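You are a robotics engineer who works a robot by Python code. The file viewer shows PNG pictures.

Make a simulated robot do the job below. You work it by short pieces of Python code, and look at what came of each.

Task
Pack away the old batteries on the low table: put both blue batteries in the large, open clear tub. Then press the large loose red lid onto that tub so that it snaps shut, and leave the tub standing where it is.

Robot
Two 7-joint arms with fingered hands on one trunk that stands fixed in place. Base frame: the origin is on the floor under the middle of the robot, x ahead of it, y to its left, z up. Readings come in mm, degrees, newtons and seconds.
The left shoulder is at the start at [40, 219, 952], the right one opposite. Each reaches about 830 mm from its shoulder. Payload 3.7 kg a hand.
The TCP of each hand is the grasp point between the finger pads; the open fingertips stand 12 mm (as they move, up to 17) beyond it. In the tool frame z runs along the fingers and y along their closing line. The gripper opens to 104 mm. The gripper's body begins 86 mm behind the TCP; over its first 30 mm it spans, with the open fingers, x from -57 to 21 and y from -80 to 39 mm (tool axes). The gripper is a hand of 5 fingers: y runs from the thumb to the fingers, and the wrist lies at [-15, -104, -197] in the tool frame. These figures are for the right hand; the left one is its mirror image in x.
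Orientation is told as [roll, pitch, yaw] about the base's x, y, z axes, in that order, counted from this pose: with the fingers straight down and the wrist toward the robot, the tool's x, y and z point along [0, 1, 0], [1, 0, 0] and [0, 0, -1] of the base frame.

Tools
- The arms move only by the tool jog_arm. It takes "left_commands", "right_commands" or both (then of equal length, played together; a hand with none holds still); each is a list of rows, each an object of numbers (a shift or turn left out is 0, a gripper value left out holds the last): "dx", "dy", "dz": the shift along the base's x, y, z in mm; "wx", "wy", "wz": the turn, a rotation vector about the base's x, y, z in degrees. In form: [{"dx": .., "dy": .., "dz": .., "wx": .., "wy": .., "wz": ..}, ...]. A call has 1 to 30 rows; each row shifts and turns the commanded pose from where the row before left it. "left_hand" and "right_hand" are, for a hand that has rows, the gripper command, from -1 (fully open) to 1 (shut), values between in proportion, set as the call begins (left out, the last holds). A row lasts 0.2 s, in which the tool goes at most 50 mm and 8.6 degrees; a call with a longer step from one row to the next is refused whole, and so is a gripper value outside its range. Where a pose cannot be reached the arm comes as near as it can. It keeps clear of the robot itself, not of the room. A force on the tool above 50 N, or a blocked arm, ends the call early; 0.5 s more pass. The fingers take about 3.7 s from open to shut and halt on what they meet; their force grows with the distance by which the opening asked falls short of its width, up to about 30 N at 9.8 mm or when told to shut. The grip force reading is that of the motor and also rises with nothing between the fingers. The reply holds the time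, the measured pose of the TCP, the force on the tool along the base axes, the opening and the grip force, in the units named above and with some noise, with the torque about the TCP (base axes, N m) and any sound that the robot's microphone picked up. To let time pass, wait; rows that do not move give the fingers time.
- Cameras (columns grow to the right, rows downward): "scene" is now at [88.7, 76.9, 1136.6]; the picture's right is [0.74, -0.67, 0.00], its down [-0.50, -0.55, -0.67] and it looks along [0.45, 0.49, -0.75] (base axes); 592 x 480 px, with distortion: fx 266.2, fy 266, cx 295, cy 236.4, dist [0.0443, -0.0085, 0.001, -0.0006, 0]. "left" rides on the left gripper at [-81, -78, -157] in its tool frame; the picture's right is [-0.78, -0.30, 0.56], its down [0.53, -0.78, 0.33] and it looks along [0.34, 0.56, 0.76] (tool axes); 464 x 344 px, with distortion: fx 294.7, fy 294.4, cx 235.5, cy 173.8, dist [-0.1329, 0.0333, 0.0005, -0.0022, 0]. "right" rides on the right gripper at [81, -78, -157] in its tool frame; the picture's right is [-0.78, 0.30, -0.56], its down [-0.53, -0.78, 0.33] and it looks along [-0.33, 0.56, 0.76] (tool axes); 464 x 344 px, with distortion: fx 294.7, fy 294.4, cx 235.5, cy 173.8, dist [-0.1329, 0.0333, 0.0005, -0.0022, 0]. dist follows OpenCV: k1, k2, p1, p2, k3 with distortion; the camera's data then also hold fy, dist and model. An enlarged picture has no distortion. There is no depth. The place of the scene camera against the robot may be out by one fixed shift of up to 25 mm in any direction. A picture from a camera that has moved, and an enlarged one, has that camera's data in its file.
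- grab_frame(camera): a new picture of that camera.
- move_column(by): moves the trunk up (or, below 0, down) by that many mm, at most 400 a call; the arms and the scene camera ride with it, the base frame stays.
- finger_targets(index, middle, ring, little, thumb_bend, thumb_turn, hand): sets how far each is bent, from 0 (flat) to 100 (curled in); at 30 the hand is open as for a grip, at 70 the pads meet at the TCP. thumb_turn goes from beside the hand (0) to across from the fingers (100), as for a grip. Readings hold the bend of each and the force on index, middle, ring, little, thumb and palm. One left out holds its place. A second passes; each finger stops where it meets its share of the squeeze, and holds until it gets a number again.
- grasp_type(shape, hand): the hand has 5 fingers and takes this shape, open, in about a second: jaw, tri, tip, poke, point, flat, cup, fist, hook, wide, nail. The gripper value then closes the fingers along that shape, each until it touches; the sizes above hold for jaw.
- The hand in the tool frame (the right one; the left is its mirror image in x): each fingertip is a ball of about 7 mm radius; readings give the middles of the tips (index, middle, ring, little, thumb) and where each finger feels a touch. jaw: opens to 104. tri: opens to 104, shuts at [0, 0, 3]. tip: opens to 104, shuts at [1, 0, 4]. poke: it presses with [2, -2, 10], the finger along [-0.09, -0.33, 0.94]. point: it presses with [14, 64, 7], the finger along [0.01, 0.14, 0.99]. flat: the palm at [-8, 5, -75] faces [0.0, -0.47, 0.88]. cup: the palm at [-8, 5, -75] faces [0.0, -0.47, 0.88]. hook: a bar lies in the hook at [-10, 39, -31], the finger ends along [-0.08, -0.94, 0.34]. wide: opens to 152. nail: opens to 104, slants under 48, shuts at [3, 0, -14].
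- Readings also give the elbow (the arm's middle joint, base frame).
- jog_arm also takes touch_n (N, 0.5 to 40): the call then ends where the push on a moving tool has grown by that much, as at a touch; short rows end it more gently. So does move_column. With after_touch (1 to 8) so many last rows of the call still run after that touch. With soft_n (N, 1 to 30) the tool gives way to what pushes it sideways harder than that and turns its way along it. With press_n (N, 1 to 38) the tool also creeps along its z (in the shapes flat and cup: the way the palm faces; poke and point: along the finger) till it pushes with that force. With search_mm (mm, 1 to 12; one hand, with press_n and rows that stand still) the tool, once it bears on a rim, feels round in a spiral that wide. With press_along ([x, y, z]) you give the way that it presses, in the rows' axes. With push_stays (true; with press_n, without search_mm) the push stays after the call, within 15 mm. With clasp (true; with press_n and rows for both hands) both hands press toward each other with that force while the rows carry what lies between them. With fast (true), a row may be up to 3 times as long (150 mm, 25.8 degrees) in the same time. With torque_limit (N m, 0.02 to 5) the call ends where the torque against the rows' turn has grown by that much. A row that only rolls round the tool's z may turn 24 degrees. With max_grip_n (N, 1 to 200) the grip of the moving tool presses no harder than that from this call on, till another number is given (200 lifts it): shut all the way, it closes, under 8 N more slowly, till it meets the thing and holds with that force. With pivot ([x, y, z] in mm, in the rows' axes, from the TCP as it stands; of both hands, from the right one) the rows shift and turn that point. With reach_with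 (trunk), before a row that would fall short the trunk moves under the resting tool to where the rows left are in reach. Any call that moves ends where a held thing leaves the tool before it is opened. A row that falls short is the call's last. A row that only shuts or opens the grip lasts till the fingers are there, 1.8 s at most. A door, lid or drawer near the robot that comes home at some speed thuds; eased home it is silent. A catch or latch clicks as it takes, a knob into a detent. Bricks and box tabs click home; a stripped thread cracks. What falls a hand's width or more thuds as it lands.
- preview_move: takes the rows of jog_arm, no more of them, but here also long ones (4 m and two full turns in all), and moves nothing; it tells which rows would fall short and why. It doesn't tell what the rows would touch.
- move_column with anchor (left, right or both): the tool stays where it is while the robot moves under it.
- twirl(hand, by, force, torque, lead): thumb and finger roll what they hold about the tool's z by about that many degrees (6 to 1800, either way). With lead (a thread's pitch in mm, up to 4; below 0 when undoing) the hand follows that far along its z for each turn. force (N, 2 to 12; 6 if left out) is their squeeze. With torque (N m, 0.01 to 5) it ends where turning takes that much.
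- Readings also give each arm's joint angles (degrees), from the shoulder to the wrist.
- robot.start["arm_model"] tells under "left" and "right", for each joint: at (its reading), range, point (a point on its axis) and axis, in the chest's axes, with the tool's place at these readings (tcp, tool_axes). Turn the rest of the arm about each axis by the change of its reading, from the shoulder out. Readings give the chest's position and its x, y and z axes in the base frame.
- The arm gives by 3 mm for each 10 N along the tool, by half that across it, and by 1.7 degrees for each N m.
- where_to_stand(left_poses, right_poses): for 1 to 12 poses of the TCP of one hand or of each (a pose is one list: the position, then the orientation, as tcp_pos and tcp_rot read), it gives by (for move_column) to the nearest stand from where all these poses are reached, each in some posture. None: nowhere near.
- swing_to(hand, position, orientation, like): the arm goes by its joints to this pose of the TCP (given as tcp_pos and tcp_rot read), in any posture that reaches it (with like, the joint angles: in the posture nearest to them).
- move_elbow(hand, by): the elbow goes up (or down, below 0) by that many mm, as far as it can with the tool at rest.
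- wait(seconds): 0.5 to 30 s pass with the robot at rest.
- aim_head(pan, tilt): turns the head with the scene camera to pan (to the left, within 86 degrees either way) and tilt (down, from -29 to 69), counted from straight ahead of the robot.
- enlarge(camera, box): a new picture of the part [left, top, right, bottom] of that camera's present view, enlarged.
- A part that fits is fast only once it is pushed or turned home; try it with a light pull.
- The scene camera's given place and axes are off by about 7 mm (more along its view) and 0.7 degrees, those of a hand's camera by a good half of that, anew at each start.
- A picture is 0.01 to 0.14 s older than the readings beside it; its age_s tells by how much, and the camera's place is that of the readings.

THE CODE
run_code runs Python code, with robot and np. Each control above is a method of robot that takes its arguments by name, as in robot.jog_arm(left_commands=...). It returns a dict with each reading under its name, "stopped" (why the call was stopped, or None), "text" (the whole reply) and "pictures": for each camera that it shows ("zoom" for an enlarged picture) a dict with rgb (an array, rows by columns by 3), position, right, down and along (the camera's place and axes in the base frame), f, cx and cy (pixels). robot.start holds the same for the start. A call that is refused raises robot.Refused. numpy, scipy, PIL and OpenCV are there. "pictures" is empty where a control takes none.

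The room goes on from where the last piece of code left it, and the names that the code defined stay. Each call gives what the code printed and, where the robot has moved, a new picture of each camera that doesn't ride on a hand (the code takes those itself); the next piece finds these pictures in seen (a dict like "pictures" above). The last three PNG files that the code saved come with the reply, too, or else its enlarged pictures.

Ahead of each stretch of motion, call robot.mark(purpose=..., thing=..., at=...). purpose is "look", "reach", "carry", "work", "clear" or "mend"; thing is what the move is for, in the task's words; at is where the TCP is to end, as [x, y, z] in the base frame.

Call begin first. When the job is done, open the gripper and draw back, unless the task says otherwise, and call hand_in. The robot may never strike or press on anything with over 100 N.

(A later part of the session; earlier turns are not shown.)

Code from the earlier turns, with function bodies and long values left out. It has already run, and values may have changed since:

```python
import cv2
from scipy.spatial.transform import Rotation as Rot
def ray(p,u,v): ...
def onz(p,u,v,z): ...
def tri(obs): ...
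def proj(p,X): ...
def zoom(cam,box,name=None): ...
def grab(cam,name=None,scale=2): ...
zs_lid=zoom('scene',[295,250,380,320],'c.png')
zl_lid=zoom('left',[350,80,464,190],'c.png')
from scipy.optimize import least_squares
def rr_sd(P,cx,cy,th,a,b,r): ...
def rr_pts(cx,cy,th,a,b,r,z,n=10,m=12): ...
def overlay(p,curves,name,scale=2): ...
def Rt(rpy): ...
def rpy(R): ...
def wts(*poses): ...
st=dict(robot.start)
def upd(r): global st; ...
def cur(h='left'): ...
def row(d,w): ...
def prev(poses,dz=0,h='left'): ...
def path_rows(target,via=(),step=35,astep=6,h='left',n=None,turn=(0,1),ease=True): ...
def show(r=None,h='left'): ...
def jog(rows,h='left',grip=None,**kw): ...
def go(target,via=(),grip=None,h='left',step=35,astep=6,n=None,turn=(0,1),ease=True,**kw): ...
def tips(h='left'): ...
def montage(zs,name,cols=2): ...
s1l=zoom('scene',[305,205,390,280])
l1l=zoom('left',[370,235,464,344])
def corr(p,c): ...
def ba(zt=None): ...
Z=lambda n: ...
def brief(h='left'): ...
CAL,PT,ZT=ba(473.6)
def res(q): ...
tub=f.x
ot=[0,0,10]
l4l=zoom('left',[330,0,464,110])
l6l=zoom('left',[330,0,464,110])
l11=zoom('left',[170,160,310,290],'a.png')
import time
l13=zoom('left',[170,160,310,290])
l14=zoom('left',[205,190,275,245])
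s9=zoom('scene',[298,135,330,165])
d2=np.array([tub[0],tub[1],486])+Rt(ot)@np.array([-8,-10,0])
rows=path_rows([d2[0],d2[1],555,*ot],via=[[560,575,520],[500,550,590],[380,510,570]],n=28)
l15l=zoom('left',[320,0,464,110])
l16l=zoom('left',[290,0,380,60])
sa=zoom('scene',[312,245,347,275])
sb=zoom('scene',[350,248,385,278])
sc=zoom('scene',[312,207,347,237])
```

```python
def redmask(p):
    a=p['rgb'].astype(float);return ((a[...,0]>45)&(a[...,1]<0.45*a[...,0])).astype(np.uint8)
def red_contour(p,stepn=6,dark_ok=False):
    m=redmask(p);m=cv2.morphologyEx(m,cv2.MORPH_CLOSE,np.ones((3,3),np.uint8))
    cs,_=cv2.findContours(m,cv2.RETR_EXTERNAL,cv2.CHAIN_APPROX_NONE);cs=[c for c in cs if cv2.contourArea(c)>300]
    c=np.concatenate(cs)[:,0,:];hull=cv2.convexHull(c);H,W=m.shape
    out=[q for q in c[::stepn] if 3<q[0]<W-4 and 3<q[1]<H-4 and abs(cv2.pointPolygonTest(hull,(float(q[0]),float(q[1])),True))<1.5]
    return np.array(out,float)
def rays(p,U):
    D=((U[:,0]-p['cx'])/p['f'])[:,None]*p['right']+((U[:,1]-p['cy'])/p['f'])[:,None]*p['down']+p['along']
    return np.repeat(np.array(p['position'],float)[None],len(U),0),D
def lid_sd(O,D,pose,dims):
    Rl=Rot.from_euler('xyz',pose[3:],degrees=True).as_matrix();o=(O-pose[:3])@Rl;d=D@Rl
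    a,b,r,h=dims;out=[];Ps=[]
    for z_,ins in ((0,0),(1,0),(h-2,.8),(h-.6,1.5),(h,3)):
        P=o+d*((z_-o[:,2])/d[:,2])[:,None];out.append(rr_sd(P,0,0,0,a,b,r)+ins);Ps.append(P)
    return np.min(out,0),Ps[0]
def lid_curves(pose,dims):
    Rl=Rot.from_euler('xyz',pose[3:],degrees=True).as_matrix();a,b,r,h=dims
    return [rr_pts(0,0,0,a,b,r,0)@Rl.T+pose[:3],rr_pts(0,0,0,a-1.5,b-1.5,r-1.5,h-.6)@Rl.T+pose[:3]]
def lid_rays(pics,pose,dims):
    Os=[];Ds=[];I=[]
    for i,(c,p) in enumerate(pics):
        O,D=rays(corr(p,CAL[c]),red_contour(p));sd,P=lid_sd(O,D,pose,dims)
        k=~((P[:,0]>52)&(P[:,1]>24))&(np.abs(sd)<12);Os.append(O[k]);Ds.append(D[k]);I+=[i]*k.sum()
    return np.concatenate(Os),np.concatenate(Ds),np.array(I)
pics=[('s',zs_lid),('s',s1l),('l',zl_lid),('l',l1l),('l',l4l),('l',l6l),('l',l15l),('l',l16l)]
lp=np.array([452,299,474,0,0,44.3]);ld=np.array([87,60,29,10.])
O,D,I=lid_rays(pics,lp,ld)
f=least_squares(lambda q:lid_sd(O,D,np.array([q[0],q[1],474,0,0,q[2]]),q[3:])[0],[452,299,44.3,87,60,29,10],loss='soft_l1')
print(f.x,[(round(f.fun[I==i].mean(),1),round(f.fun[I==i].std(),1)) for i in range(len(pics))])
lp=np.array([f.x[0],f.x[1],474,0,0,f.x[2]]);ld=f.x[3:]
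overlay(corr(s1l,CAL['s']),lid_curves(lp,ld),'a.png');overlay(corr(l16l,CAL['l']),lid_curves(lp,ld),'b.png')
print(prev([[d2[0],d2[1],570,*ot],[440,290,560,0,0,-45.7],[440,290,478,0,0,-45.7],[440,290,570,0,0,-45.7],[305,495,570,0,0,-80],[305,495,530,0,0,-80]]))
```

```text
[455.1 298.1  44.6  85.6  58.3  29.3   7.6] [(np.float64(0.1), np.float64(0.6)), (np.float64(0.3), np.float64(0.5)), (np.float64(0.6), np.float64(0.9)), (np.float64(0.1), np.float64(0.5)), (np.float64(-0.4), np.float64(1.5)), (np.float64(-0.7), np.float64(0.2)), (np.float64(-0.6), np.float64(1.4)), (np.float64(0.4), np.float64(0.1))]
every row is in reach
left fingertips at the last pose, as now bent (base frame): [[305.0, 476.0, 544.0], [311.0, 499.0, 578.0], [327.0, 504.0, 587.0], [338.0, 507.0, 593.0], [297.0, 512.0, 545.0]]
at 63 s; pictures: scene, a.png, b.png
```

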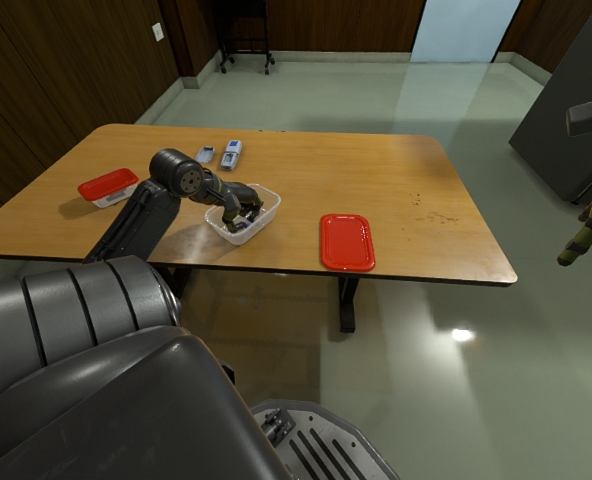

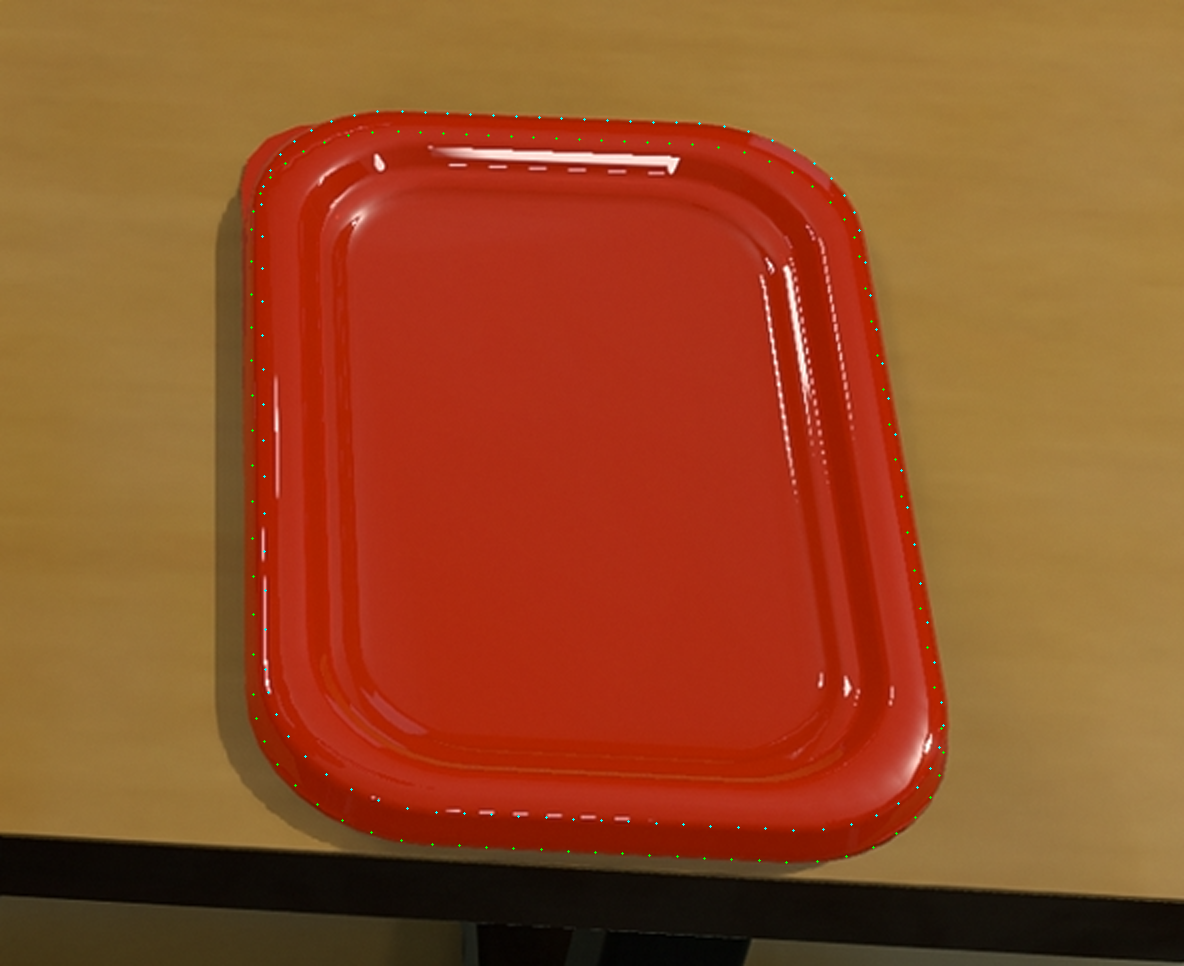

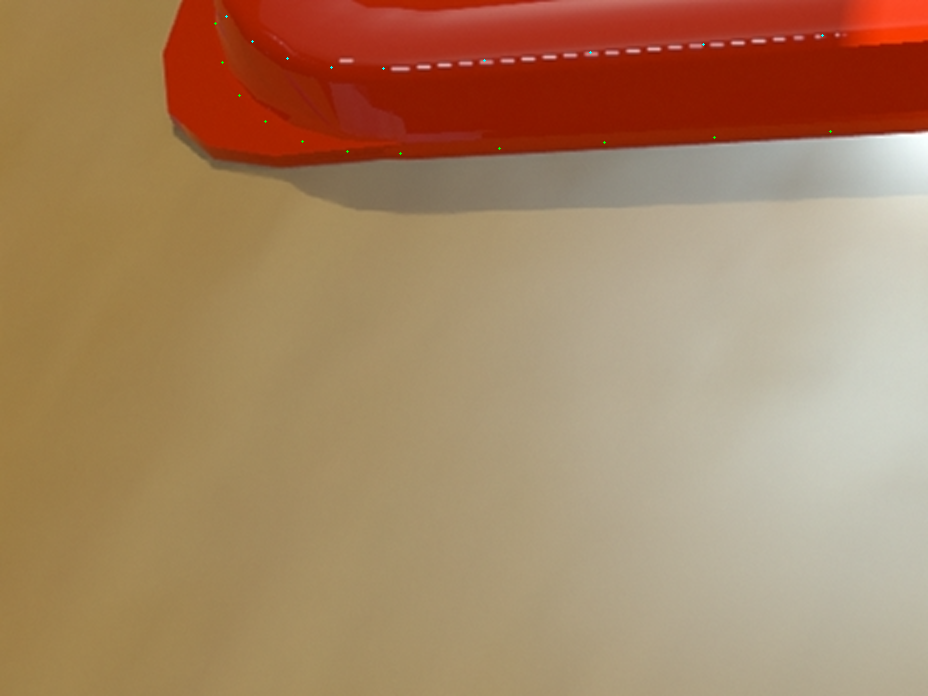

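```python
go([d2[0],d2[1],566,*ot],step=20);brief()
l17t=zoom('left',[190,105,410,344]);L17=grab('left')
ol=[0,0,lp[5]-90]
robot.mark(purpose='reach',thing='large red lid',at=[lp[0],lp[1],478])
upd(robot.grasp_type(shape='wide',hand='left'));print(st['left_fingertips'],st['left_finger_gap'])
l18t=zoom('left',[170,105,410,344],'b.png');st18=dict(st)
go([lp[0],lp[1],500,*ol],via=[[360,420,590],[lp[0],lp[1],590]],grip=1-2*134/152,step=26);show();print(tips())
L19=grab('left');overlay(corr(L19,CAL['l']),lid_curves(lp,ld)+[tips()],'a.png')
s19=zoom('scene',[285,185,405,285],'c.png')
```

```text
stop None t 64.7 | tcp_pos: [306.1, 488.0, 565.2] | tcp_rot: [-0.3, -0.1, 9.9] | contact_force: [-0.3, 0.6, 0.9] | mean force: None | torque: [-0.01, 0.0, -0.01] | finger_gap: 22.1 | finger forces: [0.0, 0.0, 0.0, 0.1, 0.1, 0.0]
[[-6.7, 81.1, -13.5], [11.0, 76.4, -9.9], [28.0, 76.7, -13.2], [47.0, 68.9, -29.7], [1.2, -81.5, -12.8]] 148.6
stopped: None t 69.1
   left_tcp_pos: [455.1, 297.1, 500.1]
   left_tcp_rot: [0.4, 0.2, -45.3]
   left_contact_force: [0.1, -0.6, -0.5]
   left_torque: [-0.01, 0.01, 0.0]
   left_finger_gap: 133.3
   left_gripper_force: 0.1
   left_shape: wide
   left_bend: [21.0, 22.0, 20.0, 11.0, 0.0, 100.0]
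   left_finger forces: [0.0, 0.0, 0.0, 0.0, 0.1, 0.0]
   left_fingertips: [[-6.2, 74.2, -6.9], [11.5, 73.9, -4.7], [27.4, 73.6, -9.2], [43.0, 71.7, -30.1], [-0.2, -74.8, -7.1]]
   left_joint angles: [25.1, 58.1, -17.3, 108.3, 76.8, -73.4, -19.3]
   left_elbow: [131.4, 486.7, 614.6]
   left joints allow a turn about the tool's z of: [170.0, -90.0]
   chest position: [0.6, 1.2, 762.1]
[[502.9 239.9 506.7]
 [515.2 252.6 504.6]
 [526.3 264.  509.2]
 [536.  276.2 530.2]
 [402.3 350.1 507.5]]
at 69 s; pictures: scene, b.png, a.png, c.png
```

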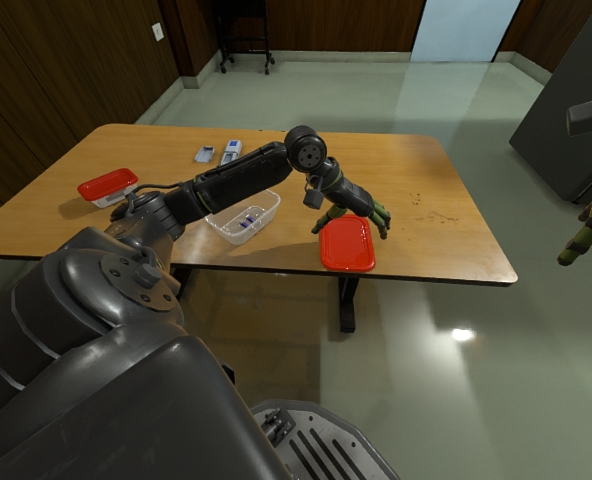

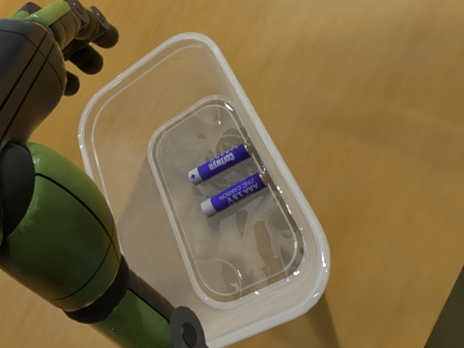

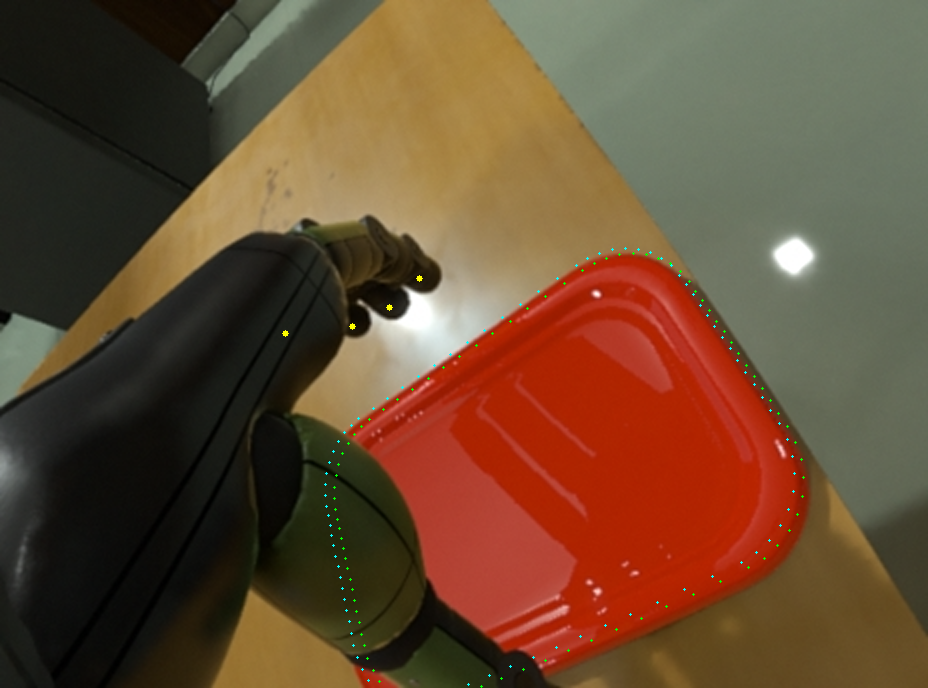

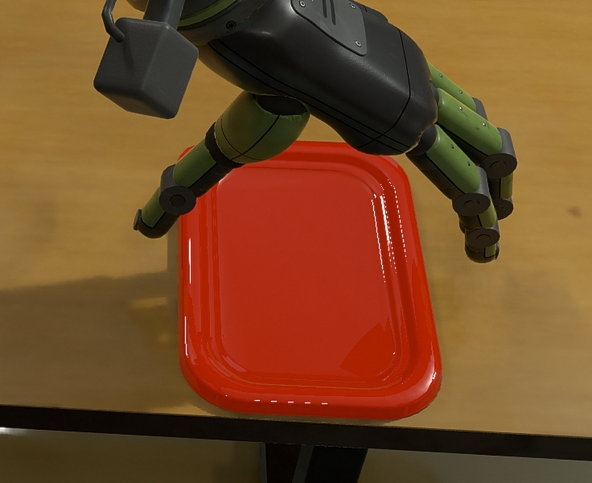

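```python
l19=zoom('left',[160,110,420,344]);l19f=zoom('left',[150,95,240,180])
s19b=zoom('scene',[305,205,340,240]);s19c=zoom('scene',[365,205,400,245])
pics2=pics+[('l',l19)]
O,D,I=lid_rays(pics2,lp,ld)
f=least_squares(lambda q:lid_sd(O,D,np.array([q[0],q[1],q[7],0,0,q[2]]),q[3:7])[0],[452,299,44.3,87,60,29,8,474],loss='soft_l1')
print(f.x,[(round(float(f.fun[I==i].mean()),1),round(float(f.fun[I==i].std()),1)) for i in range(len(pics2))])
O,D,I=lid_rays([('l',l19)],lp,ld)
for zz in (474,476):
    f=least_squares(lambda q:lid_sd(O,D,np.array([q[0],q[1],zz,0,0,q[2]]),[q[3]+27,q[3],q[4],8])[0],[452,299,44.3,60,29],loss='soft_l1');print(f.x,f.fun.std())
    if zz==474: lq=f.x
overlay(corr(l19,CAL['l']),lid_curves(np.array([lq[0],lq[1],474,0,0,lq[2]]),[lq[3]+27,lq[3],lq[4],8]),'a.png')
montage([s19b,s19c,l19f],'b.png')
```

```text
[454.2 298.3  44.5  86.2  58.7  29.5   4.7 476.6] [(-0.1, 0.2), (0.3, 0.3), (0.6, 0.7), (-0.6, 0.1), (-0.2, 1.3), (-0.5, 0.1), (-0.3, 1.2), (1.7, 0.1), (-0.1, 2.4)]
[454.  301.9  44.8  59.4  30. ] 0.16744841024761303
[453.  302.   44.8  58.7  29.6] 0.16768219948441923
at 69 s; pictures: a.png, b.png
```

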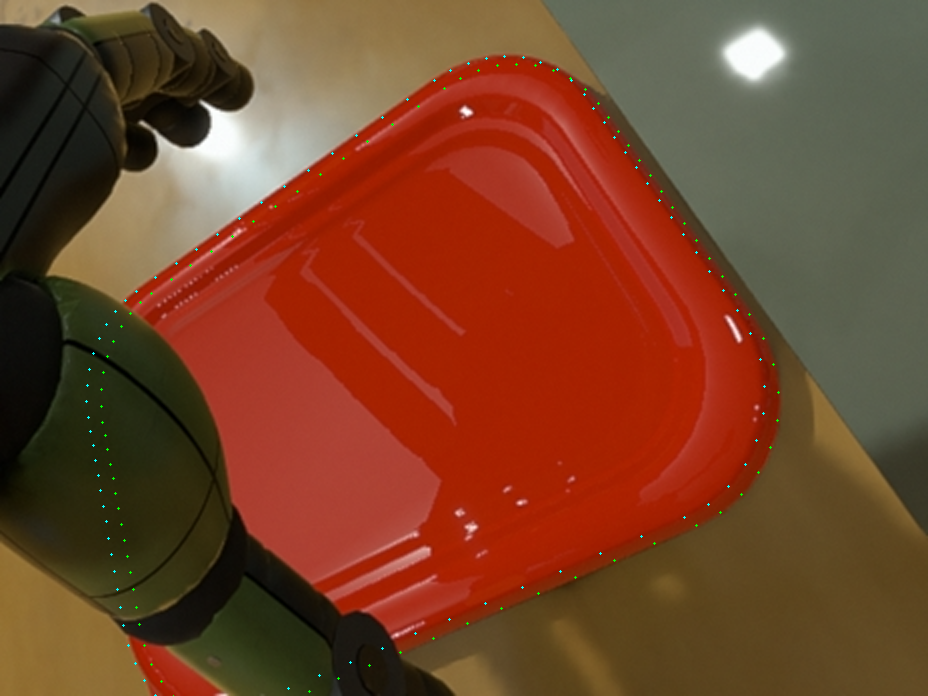

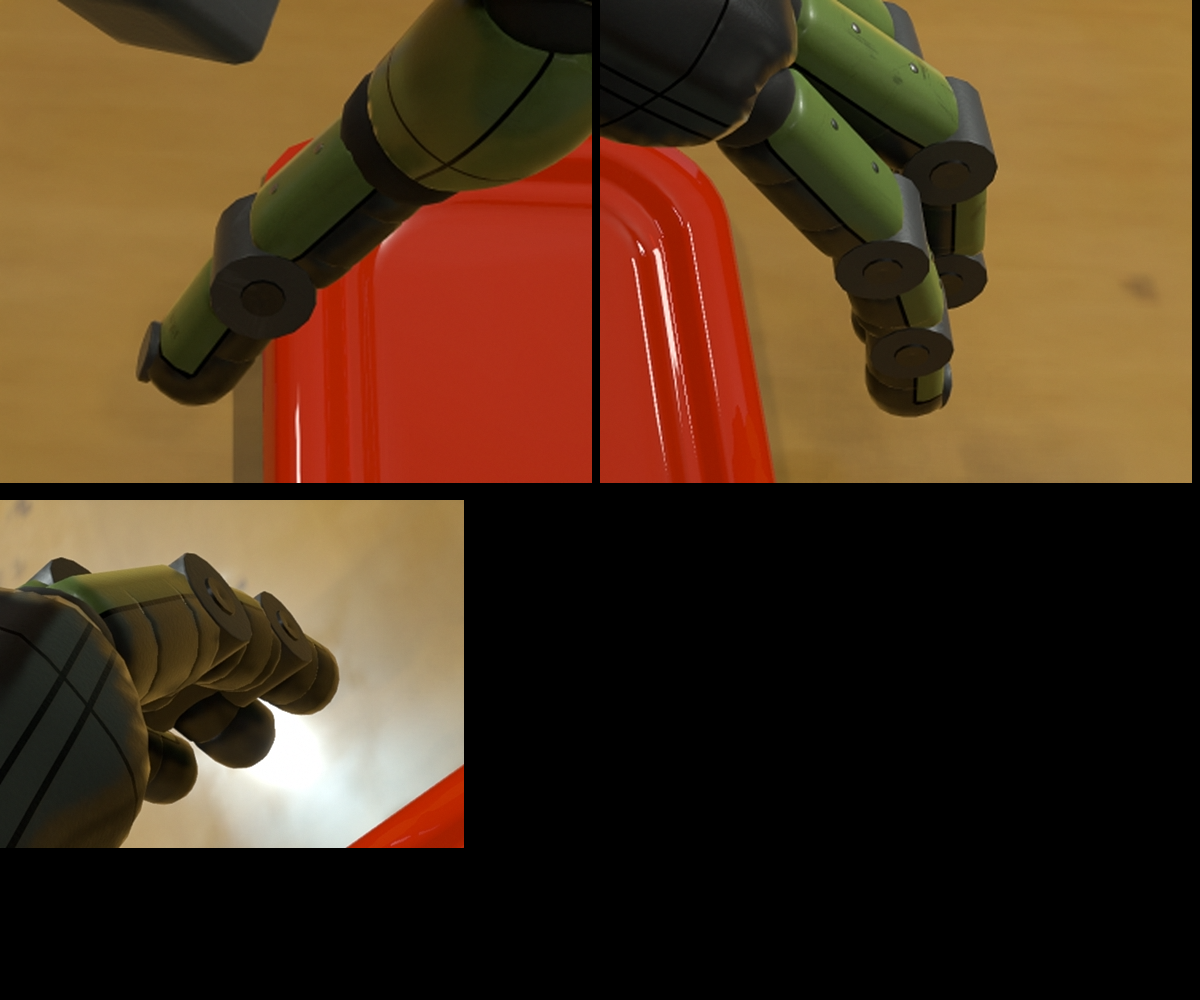

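```python
ol=[2,-0.4,-45.2]
gl=np.array([453.8,300.8,481])
robot.mark(purpose='reach',thing='large red lid',at=[gl[0],gl[1],478])
go([*gl,*ol],via=[[gl[0],gl[1],494]],grip=1-2*128/152,n=5,touch_n=4);brief()
jog(Z(5),press_n=4,press_along=[0,0,-1]);brief();print(tips(),st['left_fingertips'])
L20=grab('left','a.png');s20b=zoom('scene',[305,212,340,247]);s20c=zoom('scene',[360,217,395,252]);montage([s20b,s20c],'b.png')
```

```text
stop None t 70.5 | tcp_pos: [451.9, 299.5, 481.9] | tcp_rot: [1.8, -0.4, -45.4] | contact_force: [-0.7, 0.5, 0.3] | mean force: None | torque: [0.0, 0.01, -0.01] | finger_gap: 128.5 | finger forces: [0.0, 0.1, 0.0, 0.0, 0.0, 0.1]
stop None t 71.7 | tcp_pos: [453.7, 300.3, 477.5] | tcp_rot: [2.0, -0.7, -45.3] | contact_force: [-0.6, 0.8, 2.4] | mean force: [-0.22, 0.33, 1.28] | torque: [-0.13, -0.15, 0.0] | finger_gap: 128.3 | finger forces: [0.0, 2.6, 0.0, 0.0, 0.4, 0.0]
   >> left_touch: [-, [6.7, 74.4, 4.4], -, -, -]
[[498.6 244.9 482.3]
 [511.7 257.4 482.2]
 [522.9 268.4 486.1]
 [532.  282.3 507.3]
 [403.  352.2 482.7]] [[-6.9, 71.0, -4.2], [11.2, 71.3, -3.4], [27.0, 71.4, -6.8], [44.0, 68.2, -27.5], [0.7, -72.5, -6.1]]
at 72 s; pictures: scene, a.png, b.png
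```

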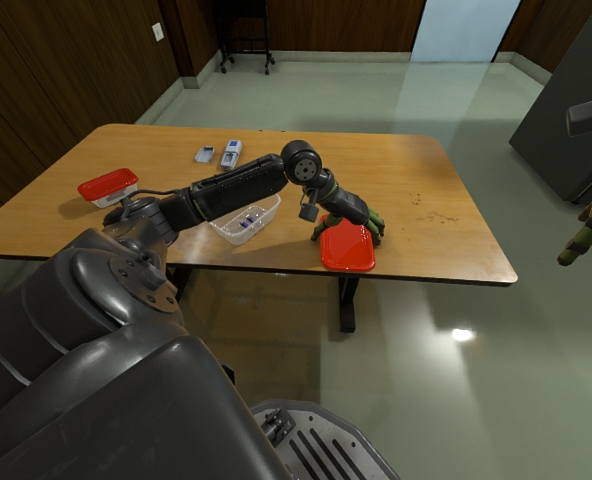

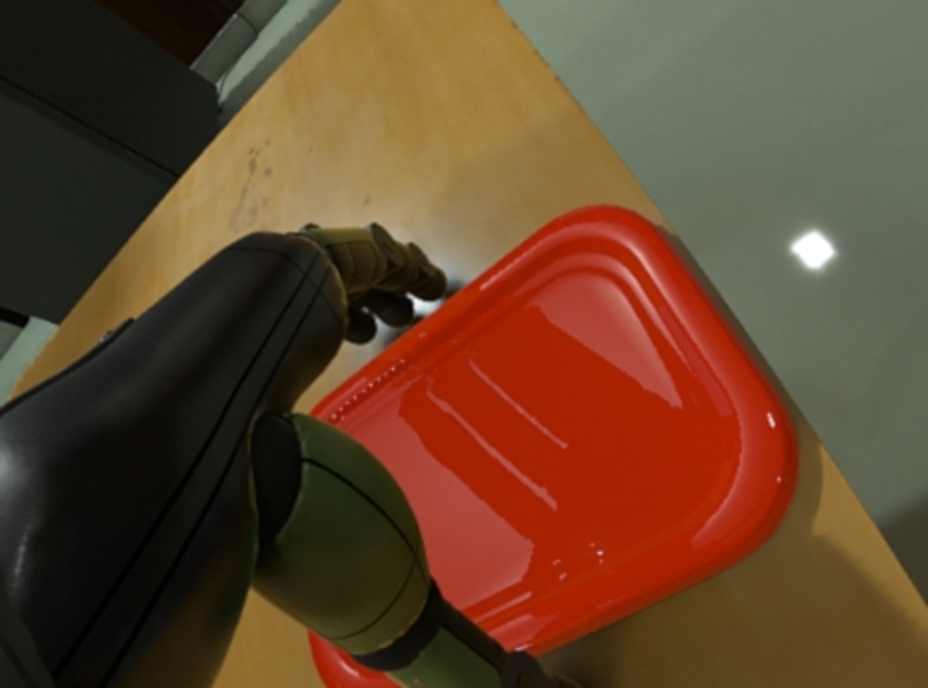

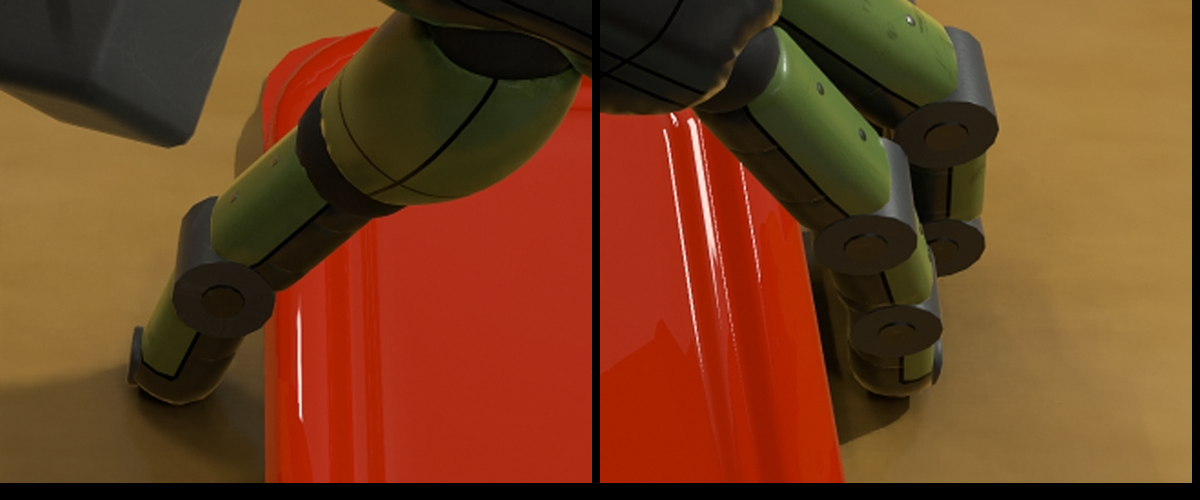

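```python
jog([row([0,0,1.2],[0,0,0])]*2+Z(3),grip=1-2*120/152,max_grip_n=10,press_n=2,press_along=[0,0,-1]);brief();print(tips()[:,2],st['left_fingertips'])
jog(Z(6),grip=1,max_grip_n=10,press_n=3,press_along=[0,0,-1]);brief();print(tips()[:,2],st['left_fingertips'],st['left_gripper_force'])
L21=grab('left','a.png');s20b=zoom('scene',[305,212,340,247]);s20c=zoom('scene',[360,217,395,252]);montage([s20b,s20c],'b.png')
```

```text
stop None t 73.2 | tcp_pos: [452.3, 300.8, 481.3] | tcp_rot: [1.9, -0.4, -45.2] | contact_force: [-0.4, 1.1, 2.1] | mean force: [-0.47, 0.3, 4.13] | torque: [-0.07, 0.0, -0.03] | finger_gap: 118.7 | finger forces: [2.0, 2.0, 1.4, 0.0, 4.7, 0.1]
   >> left_touch: [[-6.4, 59.3, -1.6], [6.8, 67.3, 6.1], [27.3, 58.9, 0.0], -, [-0.8, -59.3, -0.6]]
[483.2 483.6 484.8 504.  481.6] [[-6.9, 65.0, -1.7], [10.5, 66.3, -1.5], [26.4, 64.4, -2.2], [42.8, 58.8, -20.9], [0.0, -63.3, -0.7]]
stop None t 74.6 | tcp_pos: [452.5, 300.6, 481.2] | tcp_rot: [1.9, -0.6, -45.2] | contact_force: [0.3, 0.7, 3.4] | mean force: [-0.53, 0.58, 3.54] | torque: [0.07, 0.08, 0.05] | finger_gap: 114.6 | finger forces: [5.4, 2.2, 1.8, 0.0, 11.7, 0.0]
   >> left_touch: [[-6.2, 59.9, -0.1], [10.3, 61.0, 2.5], [27.6, 58.2, 0.7], -, [-0.4, -59.0, 1.0]]
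[481.6 482.2 484.9 503.1 479.9] [[-5.3, 64.2, 0.1], [11.1, 64.5, 0.0], [26.4, 64.4, -2.2], [44.2, 57.8, -19.8], [-0.1, -62.7, 0.6]] 10.3
at 75 s; pictures: scene, a.png, b.png
```

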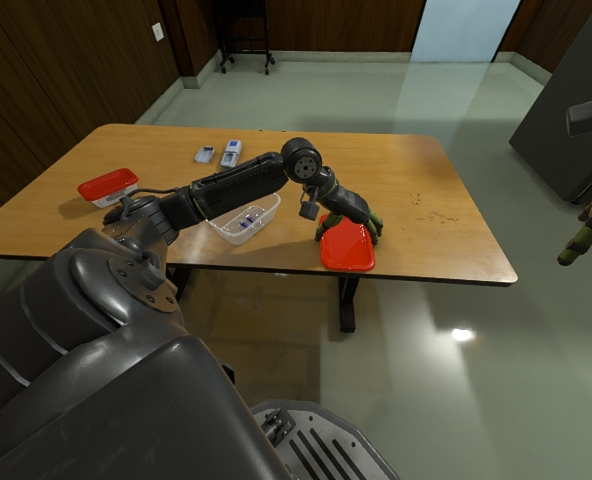

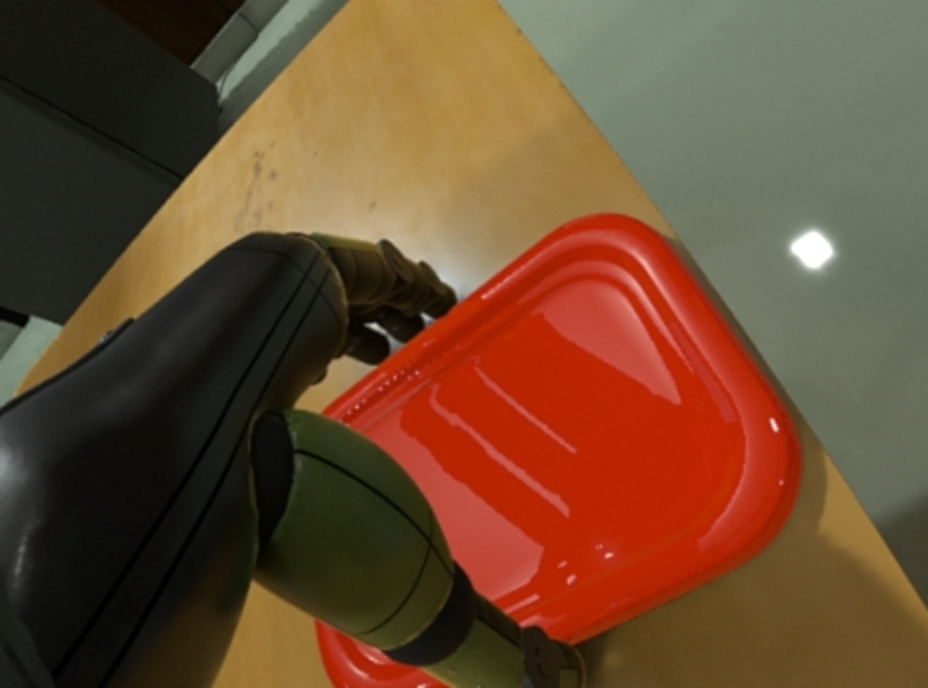

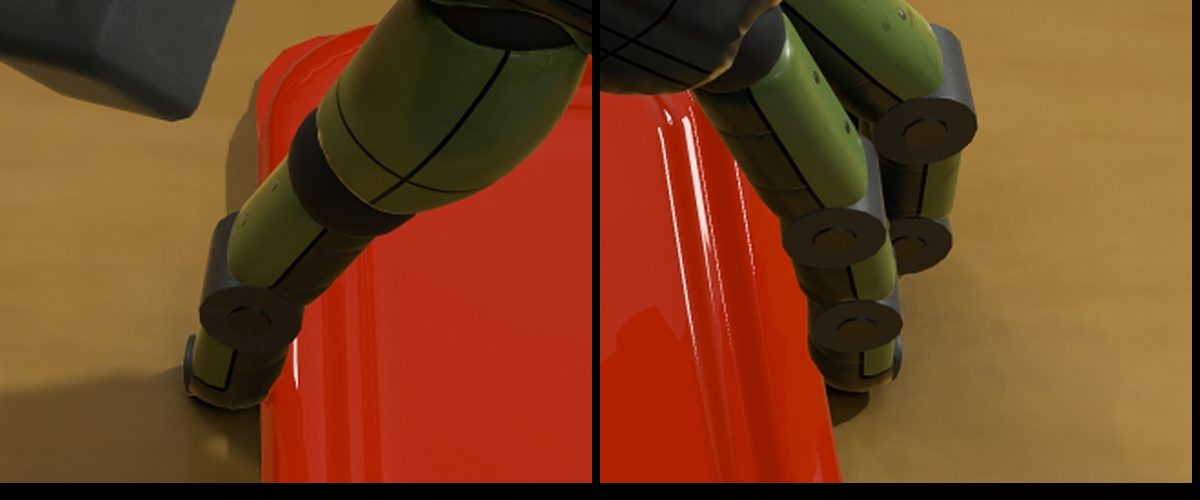

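```python
l21=zoom('left',[150,90,420,344]);st21=dict(st)
robot.mark(purpose='carry',thing='large red lid',at=[tub[0],tub[1],540])
jog([row([0,0,z_],[0,0,0]) for z_ in (3,6,8,8)]);brief();print(st['left_fingertips'])
l22=zoom('left',[150,90,420,344]);s22=zoom('scene',[290,185,400,285]);montage([l21,l22,s22],'a.png');st22=dict(st)
```

```text
stop None t 76.0 | tcp_pos: [454.4, 300.3, 506.1] | tcp_rot: [1.8, -0.5, -45.3] | contact_force: [0.1, 1.2, -0.1] | mean force: None | torque: [-0.03, -0.02, 0.03] | finger_gap: 106.1 | finger forces: [0.0, 0.0, 0.0, 0.0, 0.0, 0.1]
[[-5.6, 56.1, 1.5], [11.2, 62.2, 0.6], [27.5, 60.7, -0.4], [44.2, 57.8, -19.8], [1.0, -55.4, 2.2]]
at 76 s; pictures: scene, a.png
```

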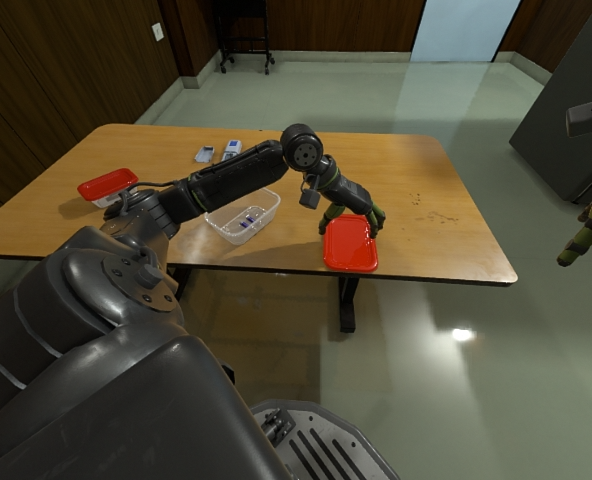

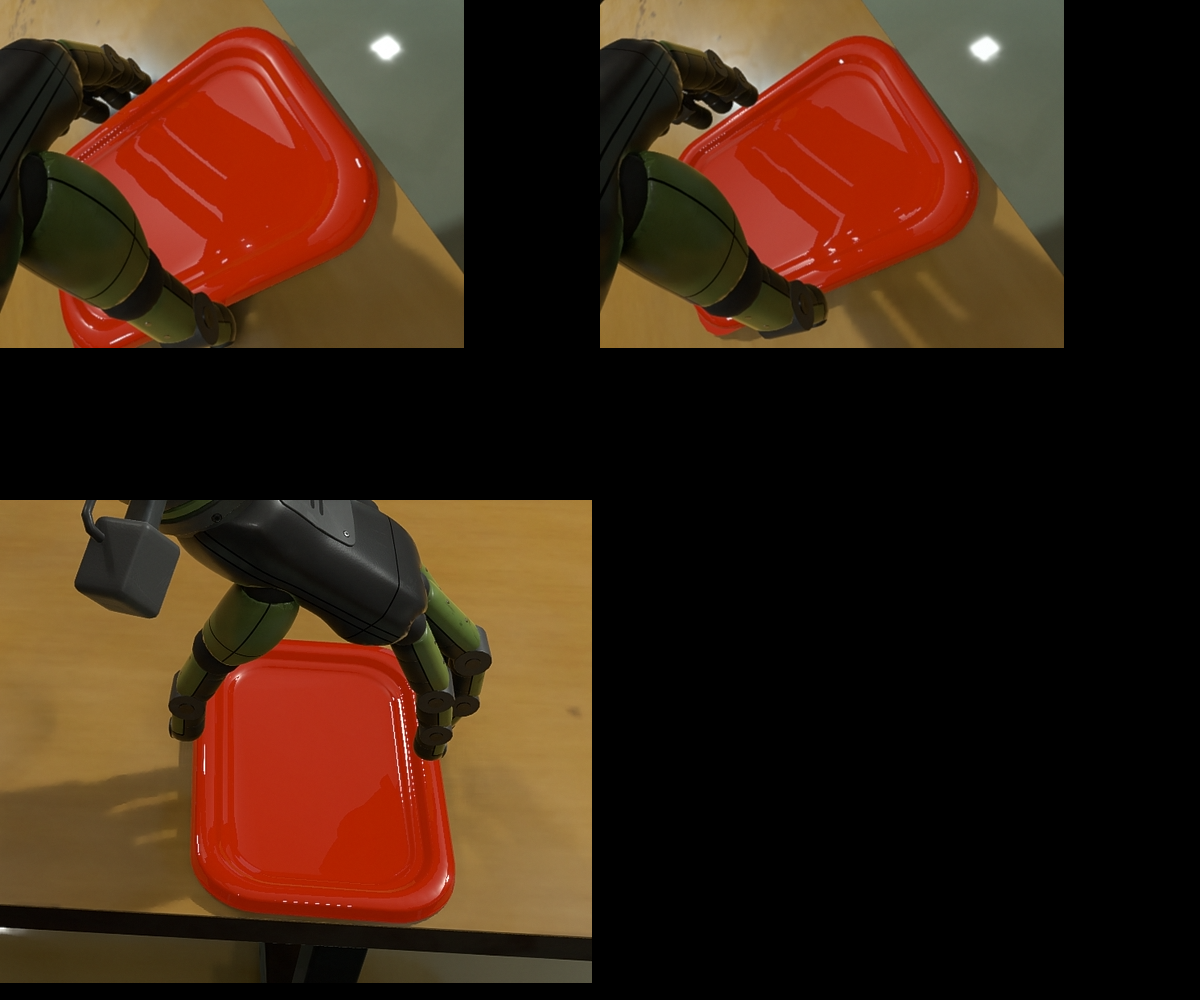

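```python
def crop(p,x0,y0,x1,y1):
    q=dict(p);q['rgb']=np.ascontiguousarray(p['rgb'][y0:y1,x0:x1]);q['cx']=p['cx']-x0;q['cy']=p['cy']-y0;return q
ld=np.array([86.4,59.4,30,8.])
def fit_flat(p,c='l',z=474,x0=None):
    x0=lp if x0 is None else x0
    O,D,I=lid_rays([(c,p)],x0,ld)
    f=least_squares(lambda q:lid_sd(O,D,np.array([q[0],q[1],z,0,0,q[2]]),ld)[0],x0[[0,1,5]],loss='soft_l1')
    return np.array([f.x[0],f.x[1],z,0,0,f.x[2]]),f.fun.std()
l23=zoom('left',[150,90,420,344]);s23=zoom('scene',[290,185,400,285])
for q in (l21,l22,l23): print(fit_flat(q))
print(fit_flat(s23,'s'))
P=np.array(st21['left_tcp_pos']);T21=P+np.array(st21['left_fingertips'])@Rt(st21['left_tcp_rot']).T
overlay(crop(corr(l21,CAL['l']),50,20,230,150),lid_curves(fit_flat(l21)[0],ld)+[T21],'a.png',scale=5)
le=zoom('left',[330,200,420,290]);le2=zoom('left',[270,110,360,180])
montage([l23,le,s23,le2],'b.png')
```

```text
(array([454.9, 301.8, 474. ,   0. ,   0. ,  44.7]), np.float64(0.49883408913707444))
(array([460.1, 293.1, 474. ,   0. ,   0. ,  41.1]), np.float64(1.0721644861276876))
(array([458.8, 295.1, 474. ,   0. ,   0. ,  42.9]), np.float64(0.376470523848448))
(array([458.9, 292.9, 474. ,   0. ,   0. ,  42.9]), np.float64(0.5730533931899613))
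at 78 s; pictures: a.png, b.png
```

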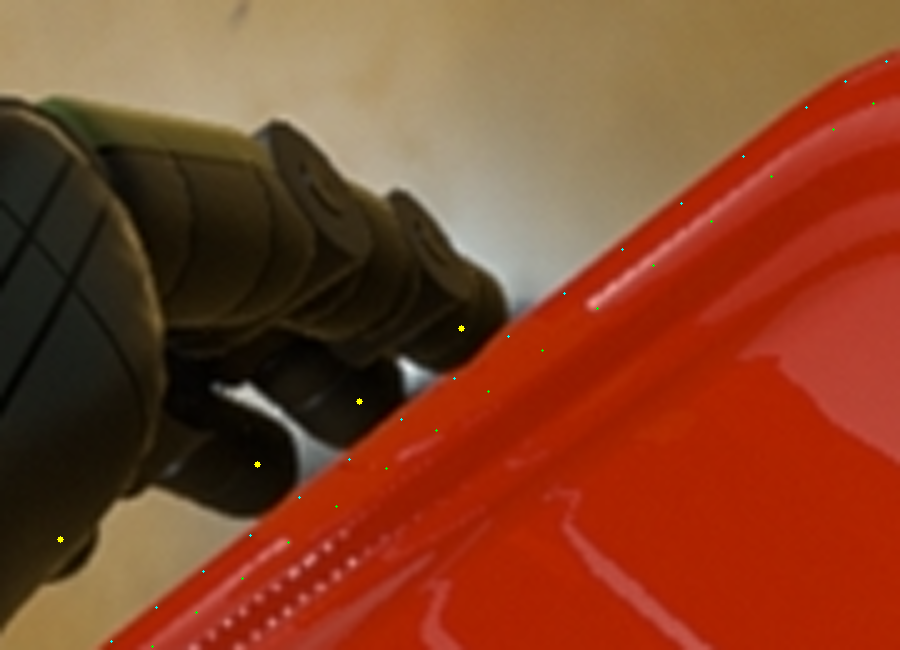

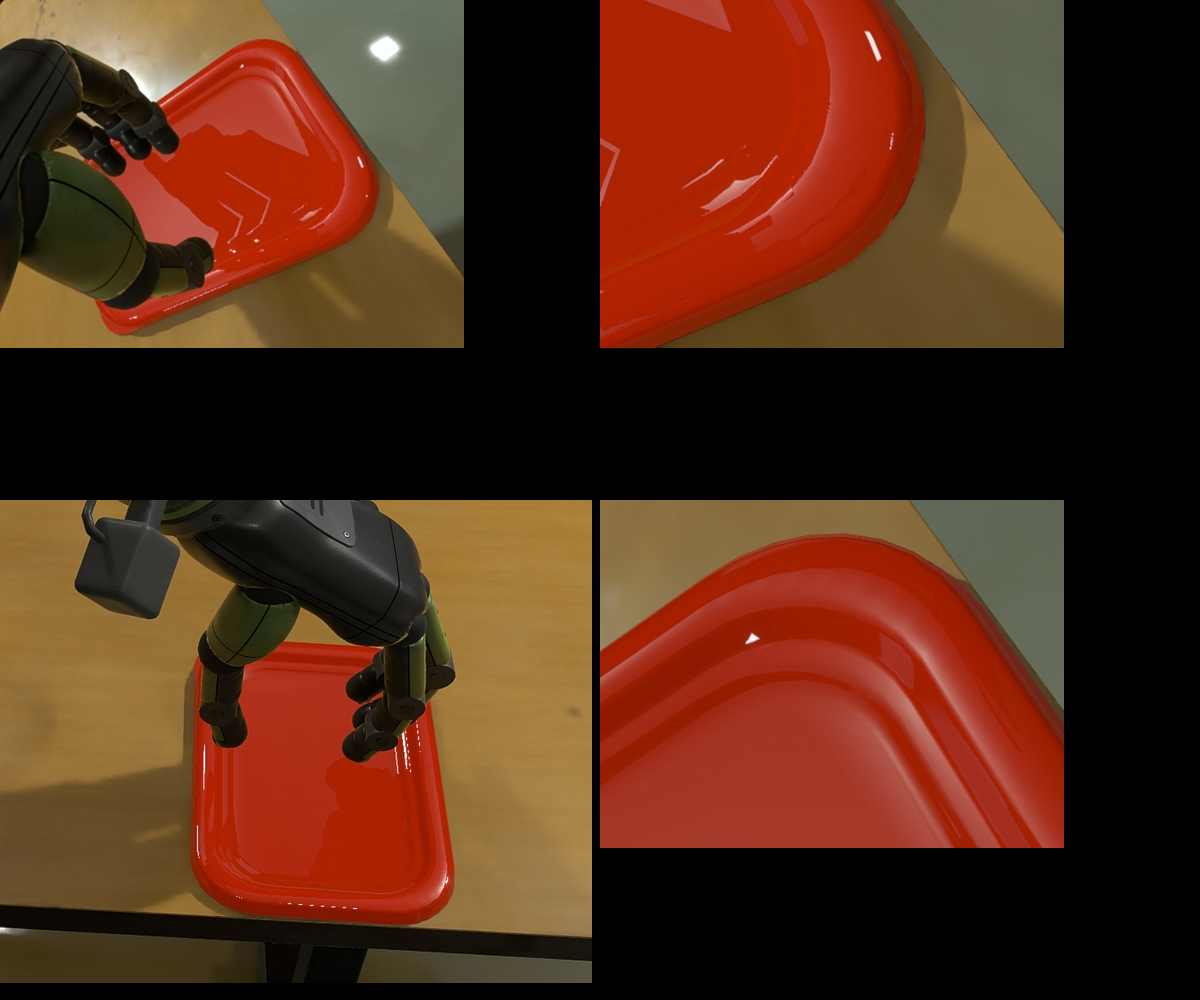

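```python
def edge_pts(p,c,cols=None):
    a=p['rgb'].astype(float);wood=(a[...,2]<0.62*a[...,0]);floor=(a[...,1]>a[...,0]*0.98)&(a[...,2]>0.75*a[...,0])
    out=[]
    for v in range(3,a.shape[0]-3,10):
        u=a.shape[1]-3
        if not floor[v,u]: continue
        while u>0 and not wood[v,u]: u-=1
        if u>5 and a[v,u,1]>.45*a[v,u,0]: out.append(onz(corr(p,CAL[c]),u+.5,v,474)[:2])
    return np.array(out)
for q in (l19,l21,l23):
    E=edge_pts(q,'l');c=E.mean(0);n_=np.linalg.svd(E-c)[2][1];n_*=np.sign(n_[0])
    print(len(E),c,np.degrees(np.arctan2(n_[1],n_[0])),np.std((E-c)@n_),'lid inside by',(np.array([458.8,295.1])-c)@n_)
EC,EN=c,n_;ET=np.array([-EN[1],EN[0]])
lp=fit_flat(l23)[0]
ce=lp[:2]-EN*((lp[:2]-EC)@EN-29)+ET*8
oe=[1,0,-102]
tt=np.array([[-6,65,0],[11,65,0],[27,65,-2],[0,-63,0]])
print(ce,((np.r_[ce,481]+tt@Rt(oe).T)[:,:2]-EC)@EN)
print(prev([[lp[0],lp[1],481,1,0,-47],[*ce,481,*oe],[*ce,478,1,2.5,-102],[380,350,560,1,2.5,-90],[315,497,560,1,2.5,-80],[315,497,530,1,2.5,-80]]))
```

```text
22 [388.6 241.2] 44.2816951864087 0.1405519914460092 lid inside by 87.86684367720447
23 [385.8 244.9] 44.35904155244421 0.17864893835091997 lid inside by 87.3067822235738
23 [393.  236.8] 44.23717696020982 0.19138823687100492 lid inside by 87.81094871203219
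[411.1 259.8] [-28.4 -18.9 -10.1  81.4]
every row is in reach
left fingertips at the last pose, as now bent (base frame): [[308.0, 494.0, 525.0], [326.0, 492.0, 525.0], [341.0, 493.0, 530.0], [362.0, 470.0, 542.0], [310.0, 513.0, 527.0]]
at 79 s; pictures: scene
```

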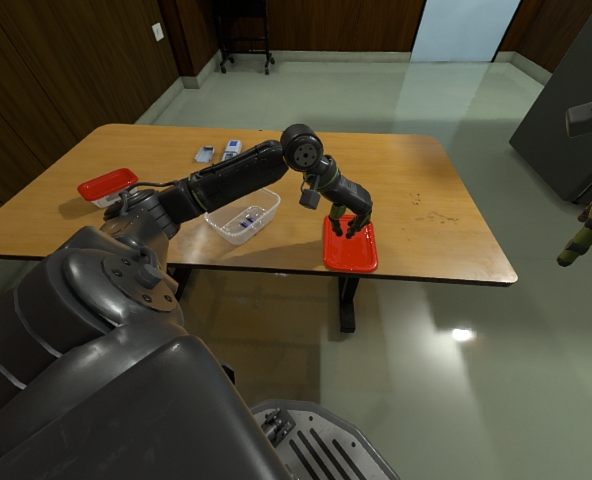

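```python
ol=[0.5,-0.3,lp[5]-90]
gl=np.array([lp[0],lp[1]-.5,482])-Rt(ol)@np.array([2,0,0])
robot.mark(purpose='mend',thing='large red lid',at=gl.tolist())
upd(robot.grasp_type(shape='wide',hand='left'))
go([*gl,*ol],via=[[gl[0],gl[1],496]],grip=1-2*128/152,n=6,touch_n=4);brief()
jog(Z(5),grip=1-2*121/152,max_grip_n=3,press_n=1,press_along=[0,0,-1]);brief();print(tips()[:,2],st['left_fingertips'])
l24=zoom('left',[150,90,420,344]);print(fit_flat(l24));s20b=zoom('scene',[308,212,343,247]);s20c=zoom('scene',[363,217,398,252]);montage([s20b,s20c,l24],'b.png')
```

```text
stop None t 82.6 | tcp_pos: [456.2, 292.6, 481.7] | tcp_rot: [0.5, -0.6, -46.8] | contact_force: [0.0, -0.8, -0.1] | mean force: None | torque: [-0.01, -0.02, -0.01] | finger_gap: 127.5 | finger forces: [0.0, 0.1, 0.0, 0.0, 0.1, 0.0]
stop None t 84.4 | tcp_pos: [454.6, 292.4, 480.7] | tcp_rot: [0.5, -0.7, -46.8] | contact_force: [0.2, 0.6, -0.8] | mean force: [-0.01, 0.11, 0.12] | torque: [-0.03, 0.0, 0.02] | finger_gap: 119.3 | finger forces: [0.0, 0.4, 0.1, 0.0, 0.1, 0.1]
[483.2 483.  486.8 506.9 482.8] [[-6.0, 66.9, -1.7], [10.3, 68.1, -1.4], [26.6, 68.1, -5.0], [43.1, 65.4, -25.0], [-0.2, -67.3, -2.9]]
(array([459.8, 296. , 474. ,   0. ,   0. ,  42.6]), np.float64(0.5016732869714718))
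at 84 s; pictures: scene, b.png
```

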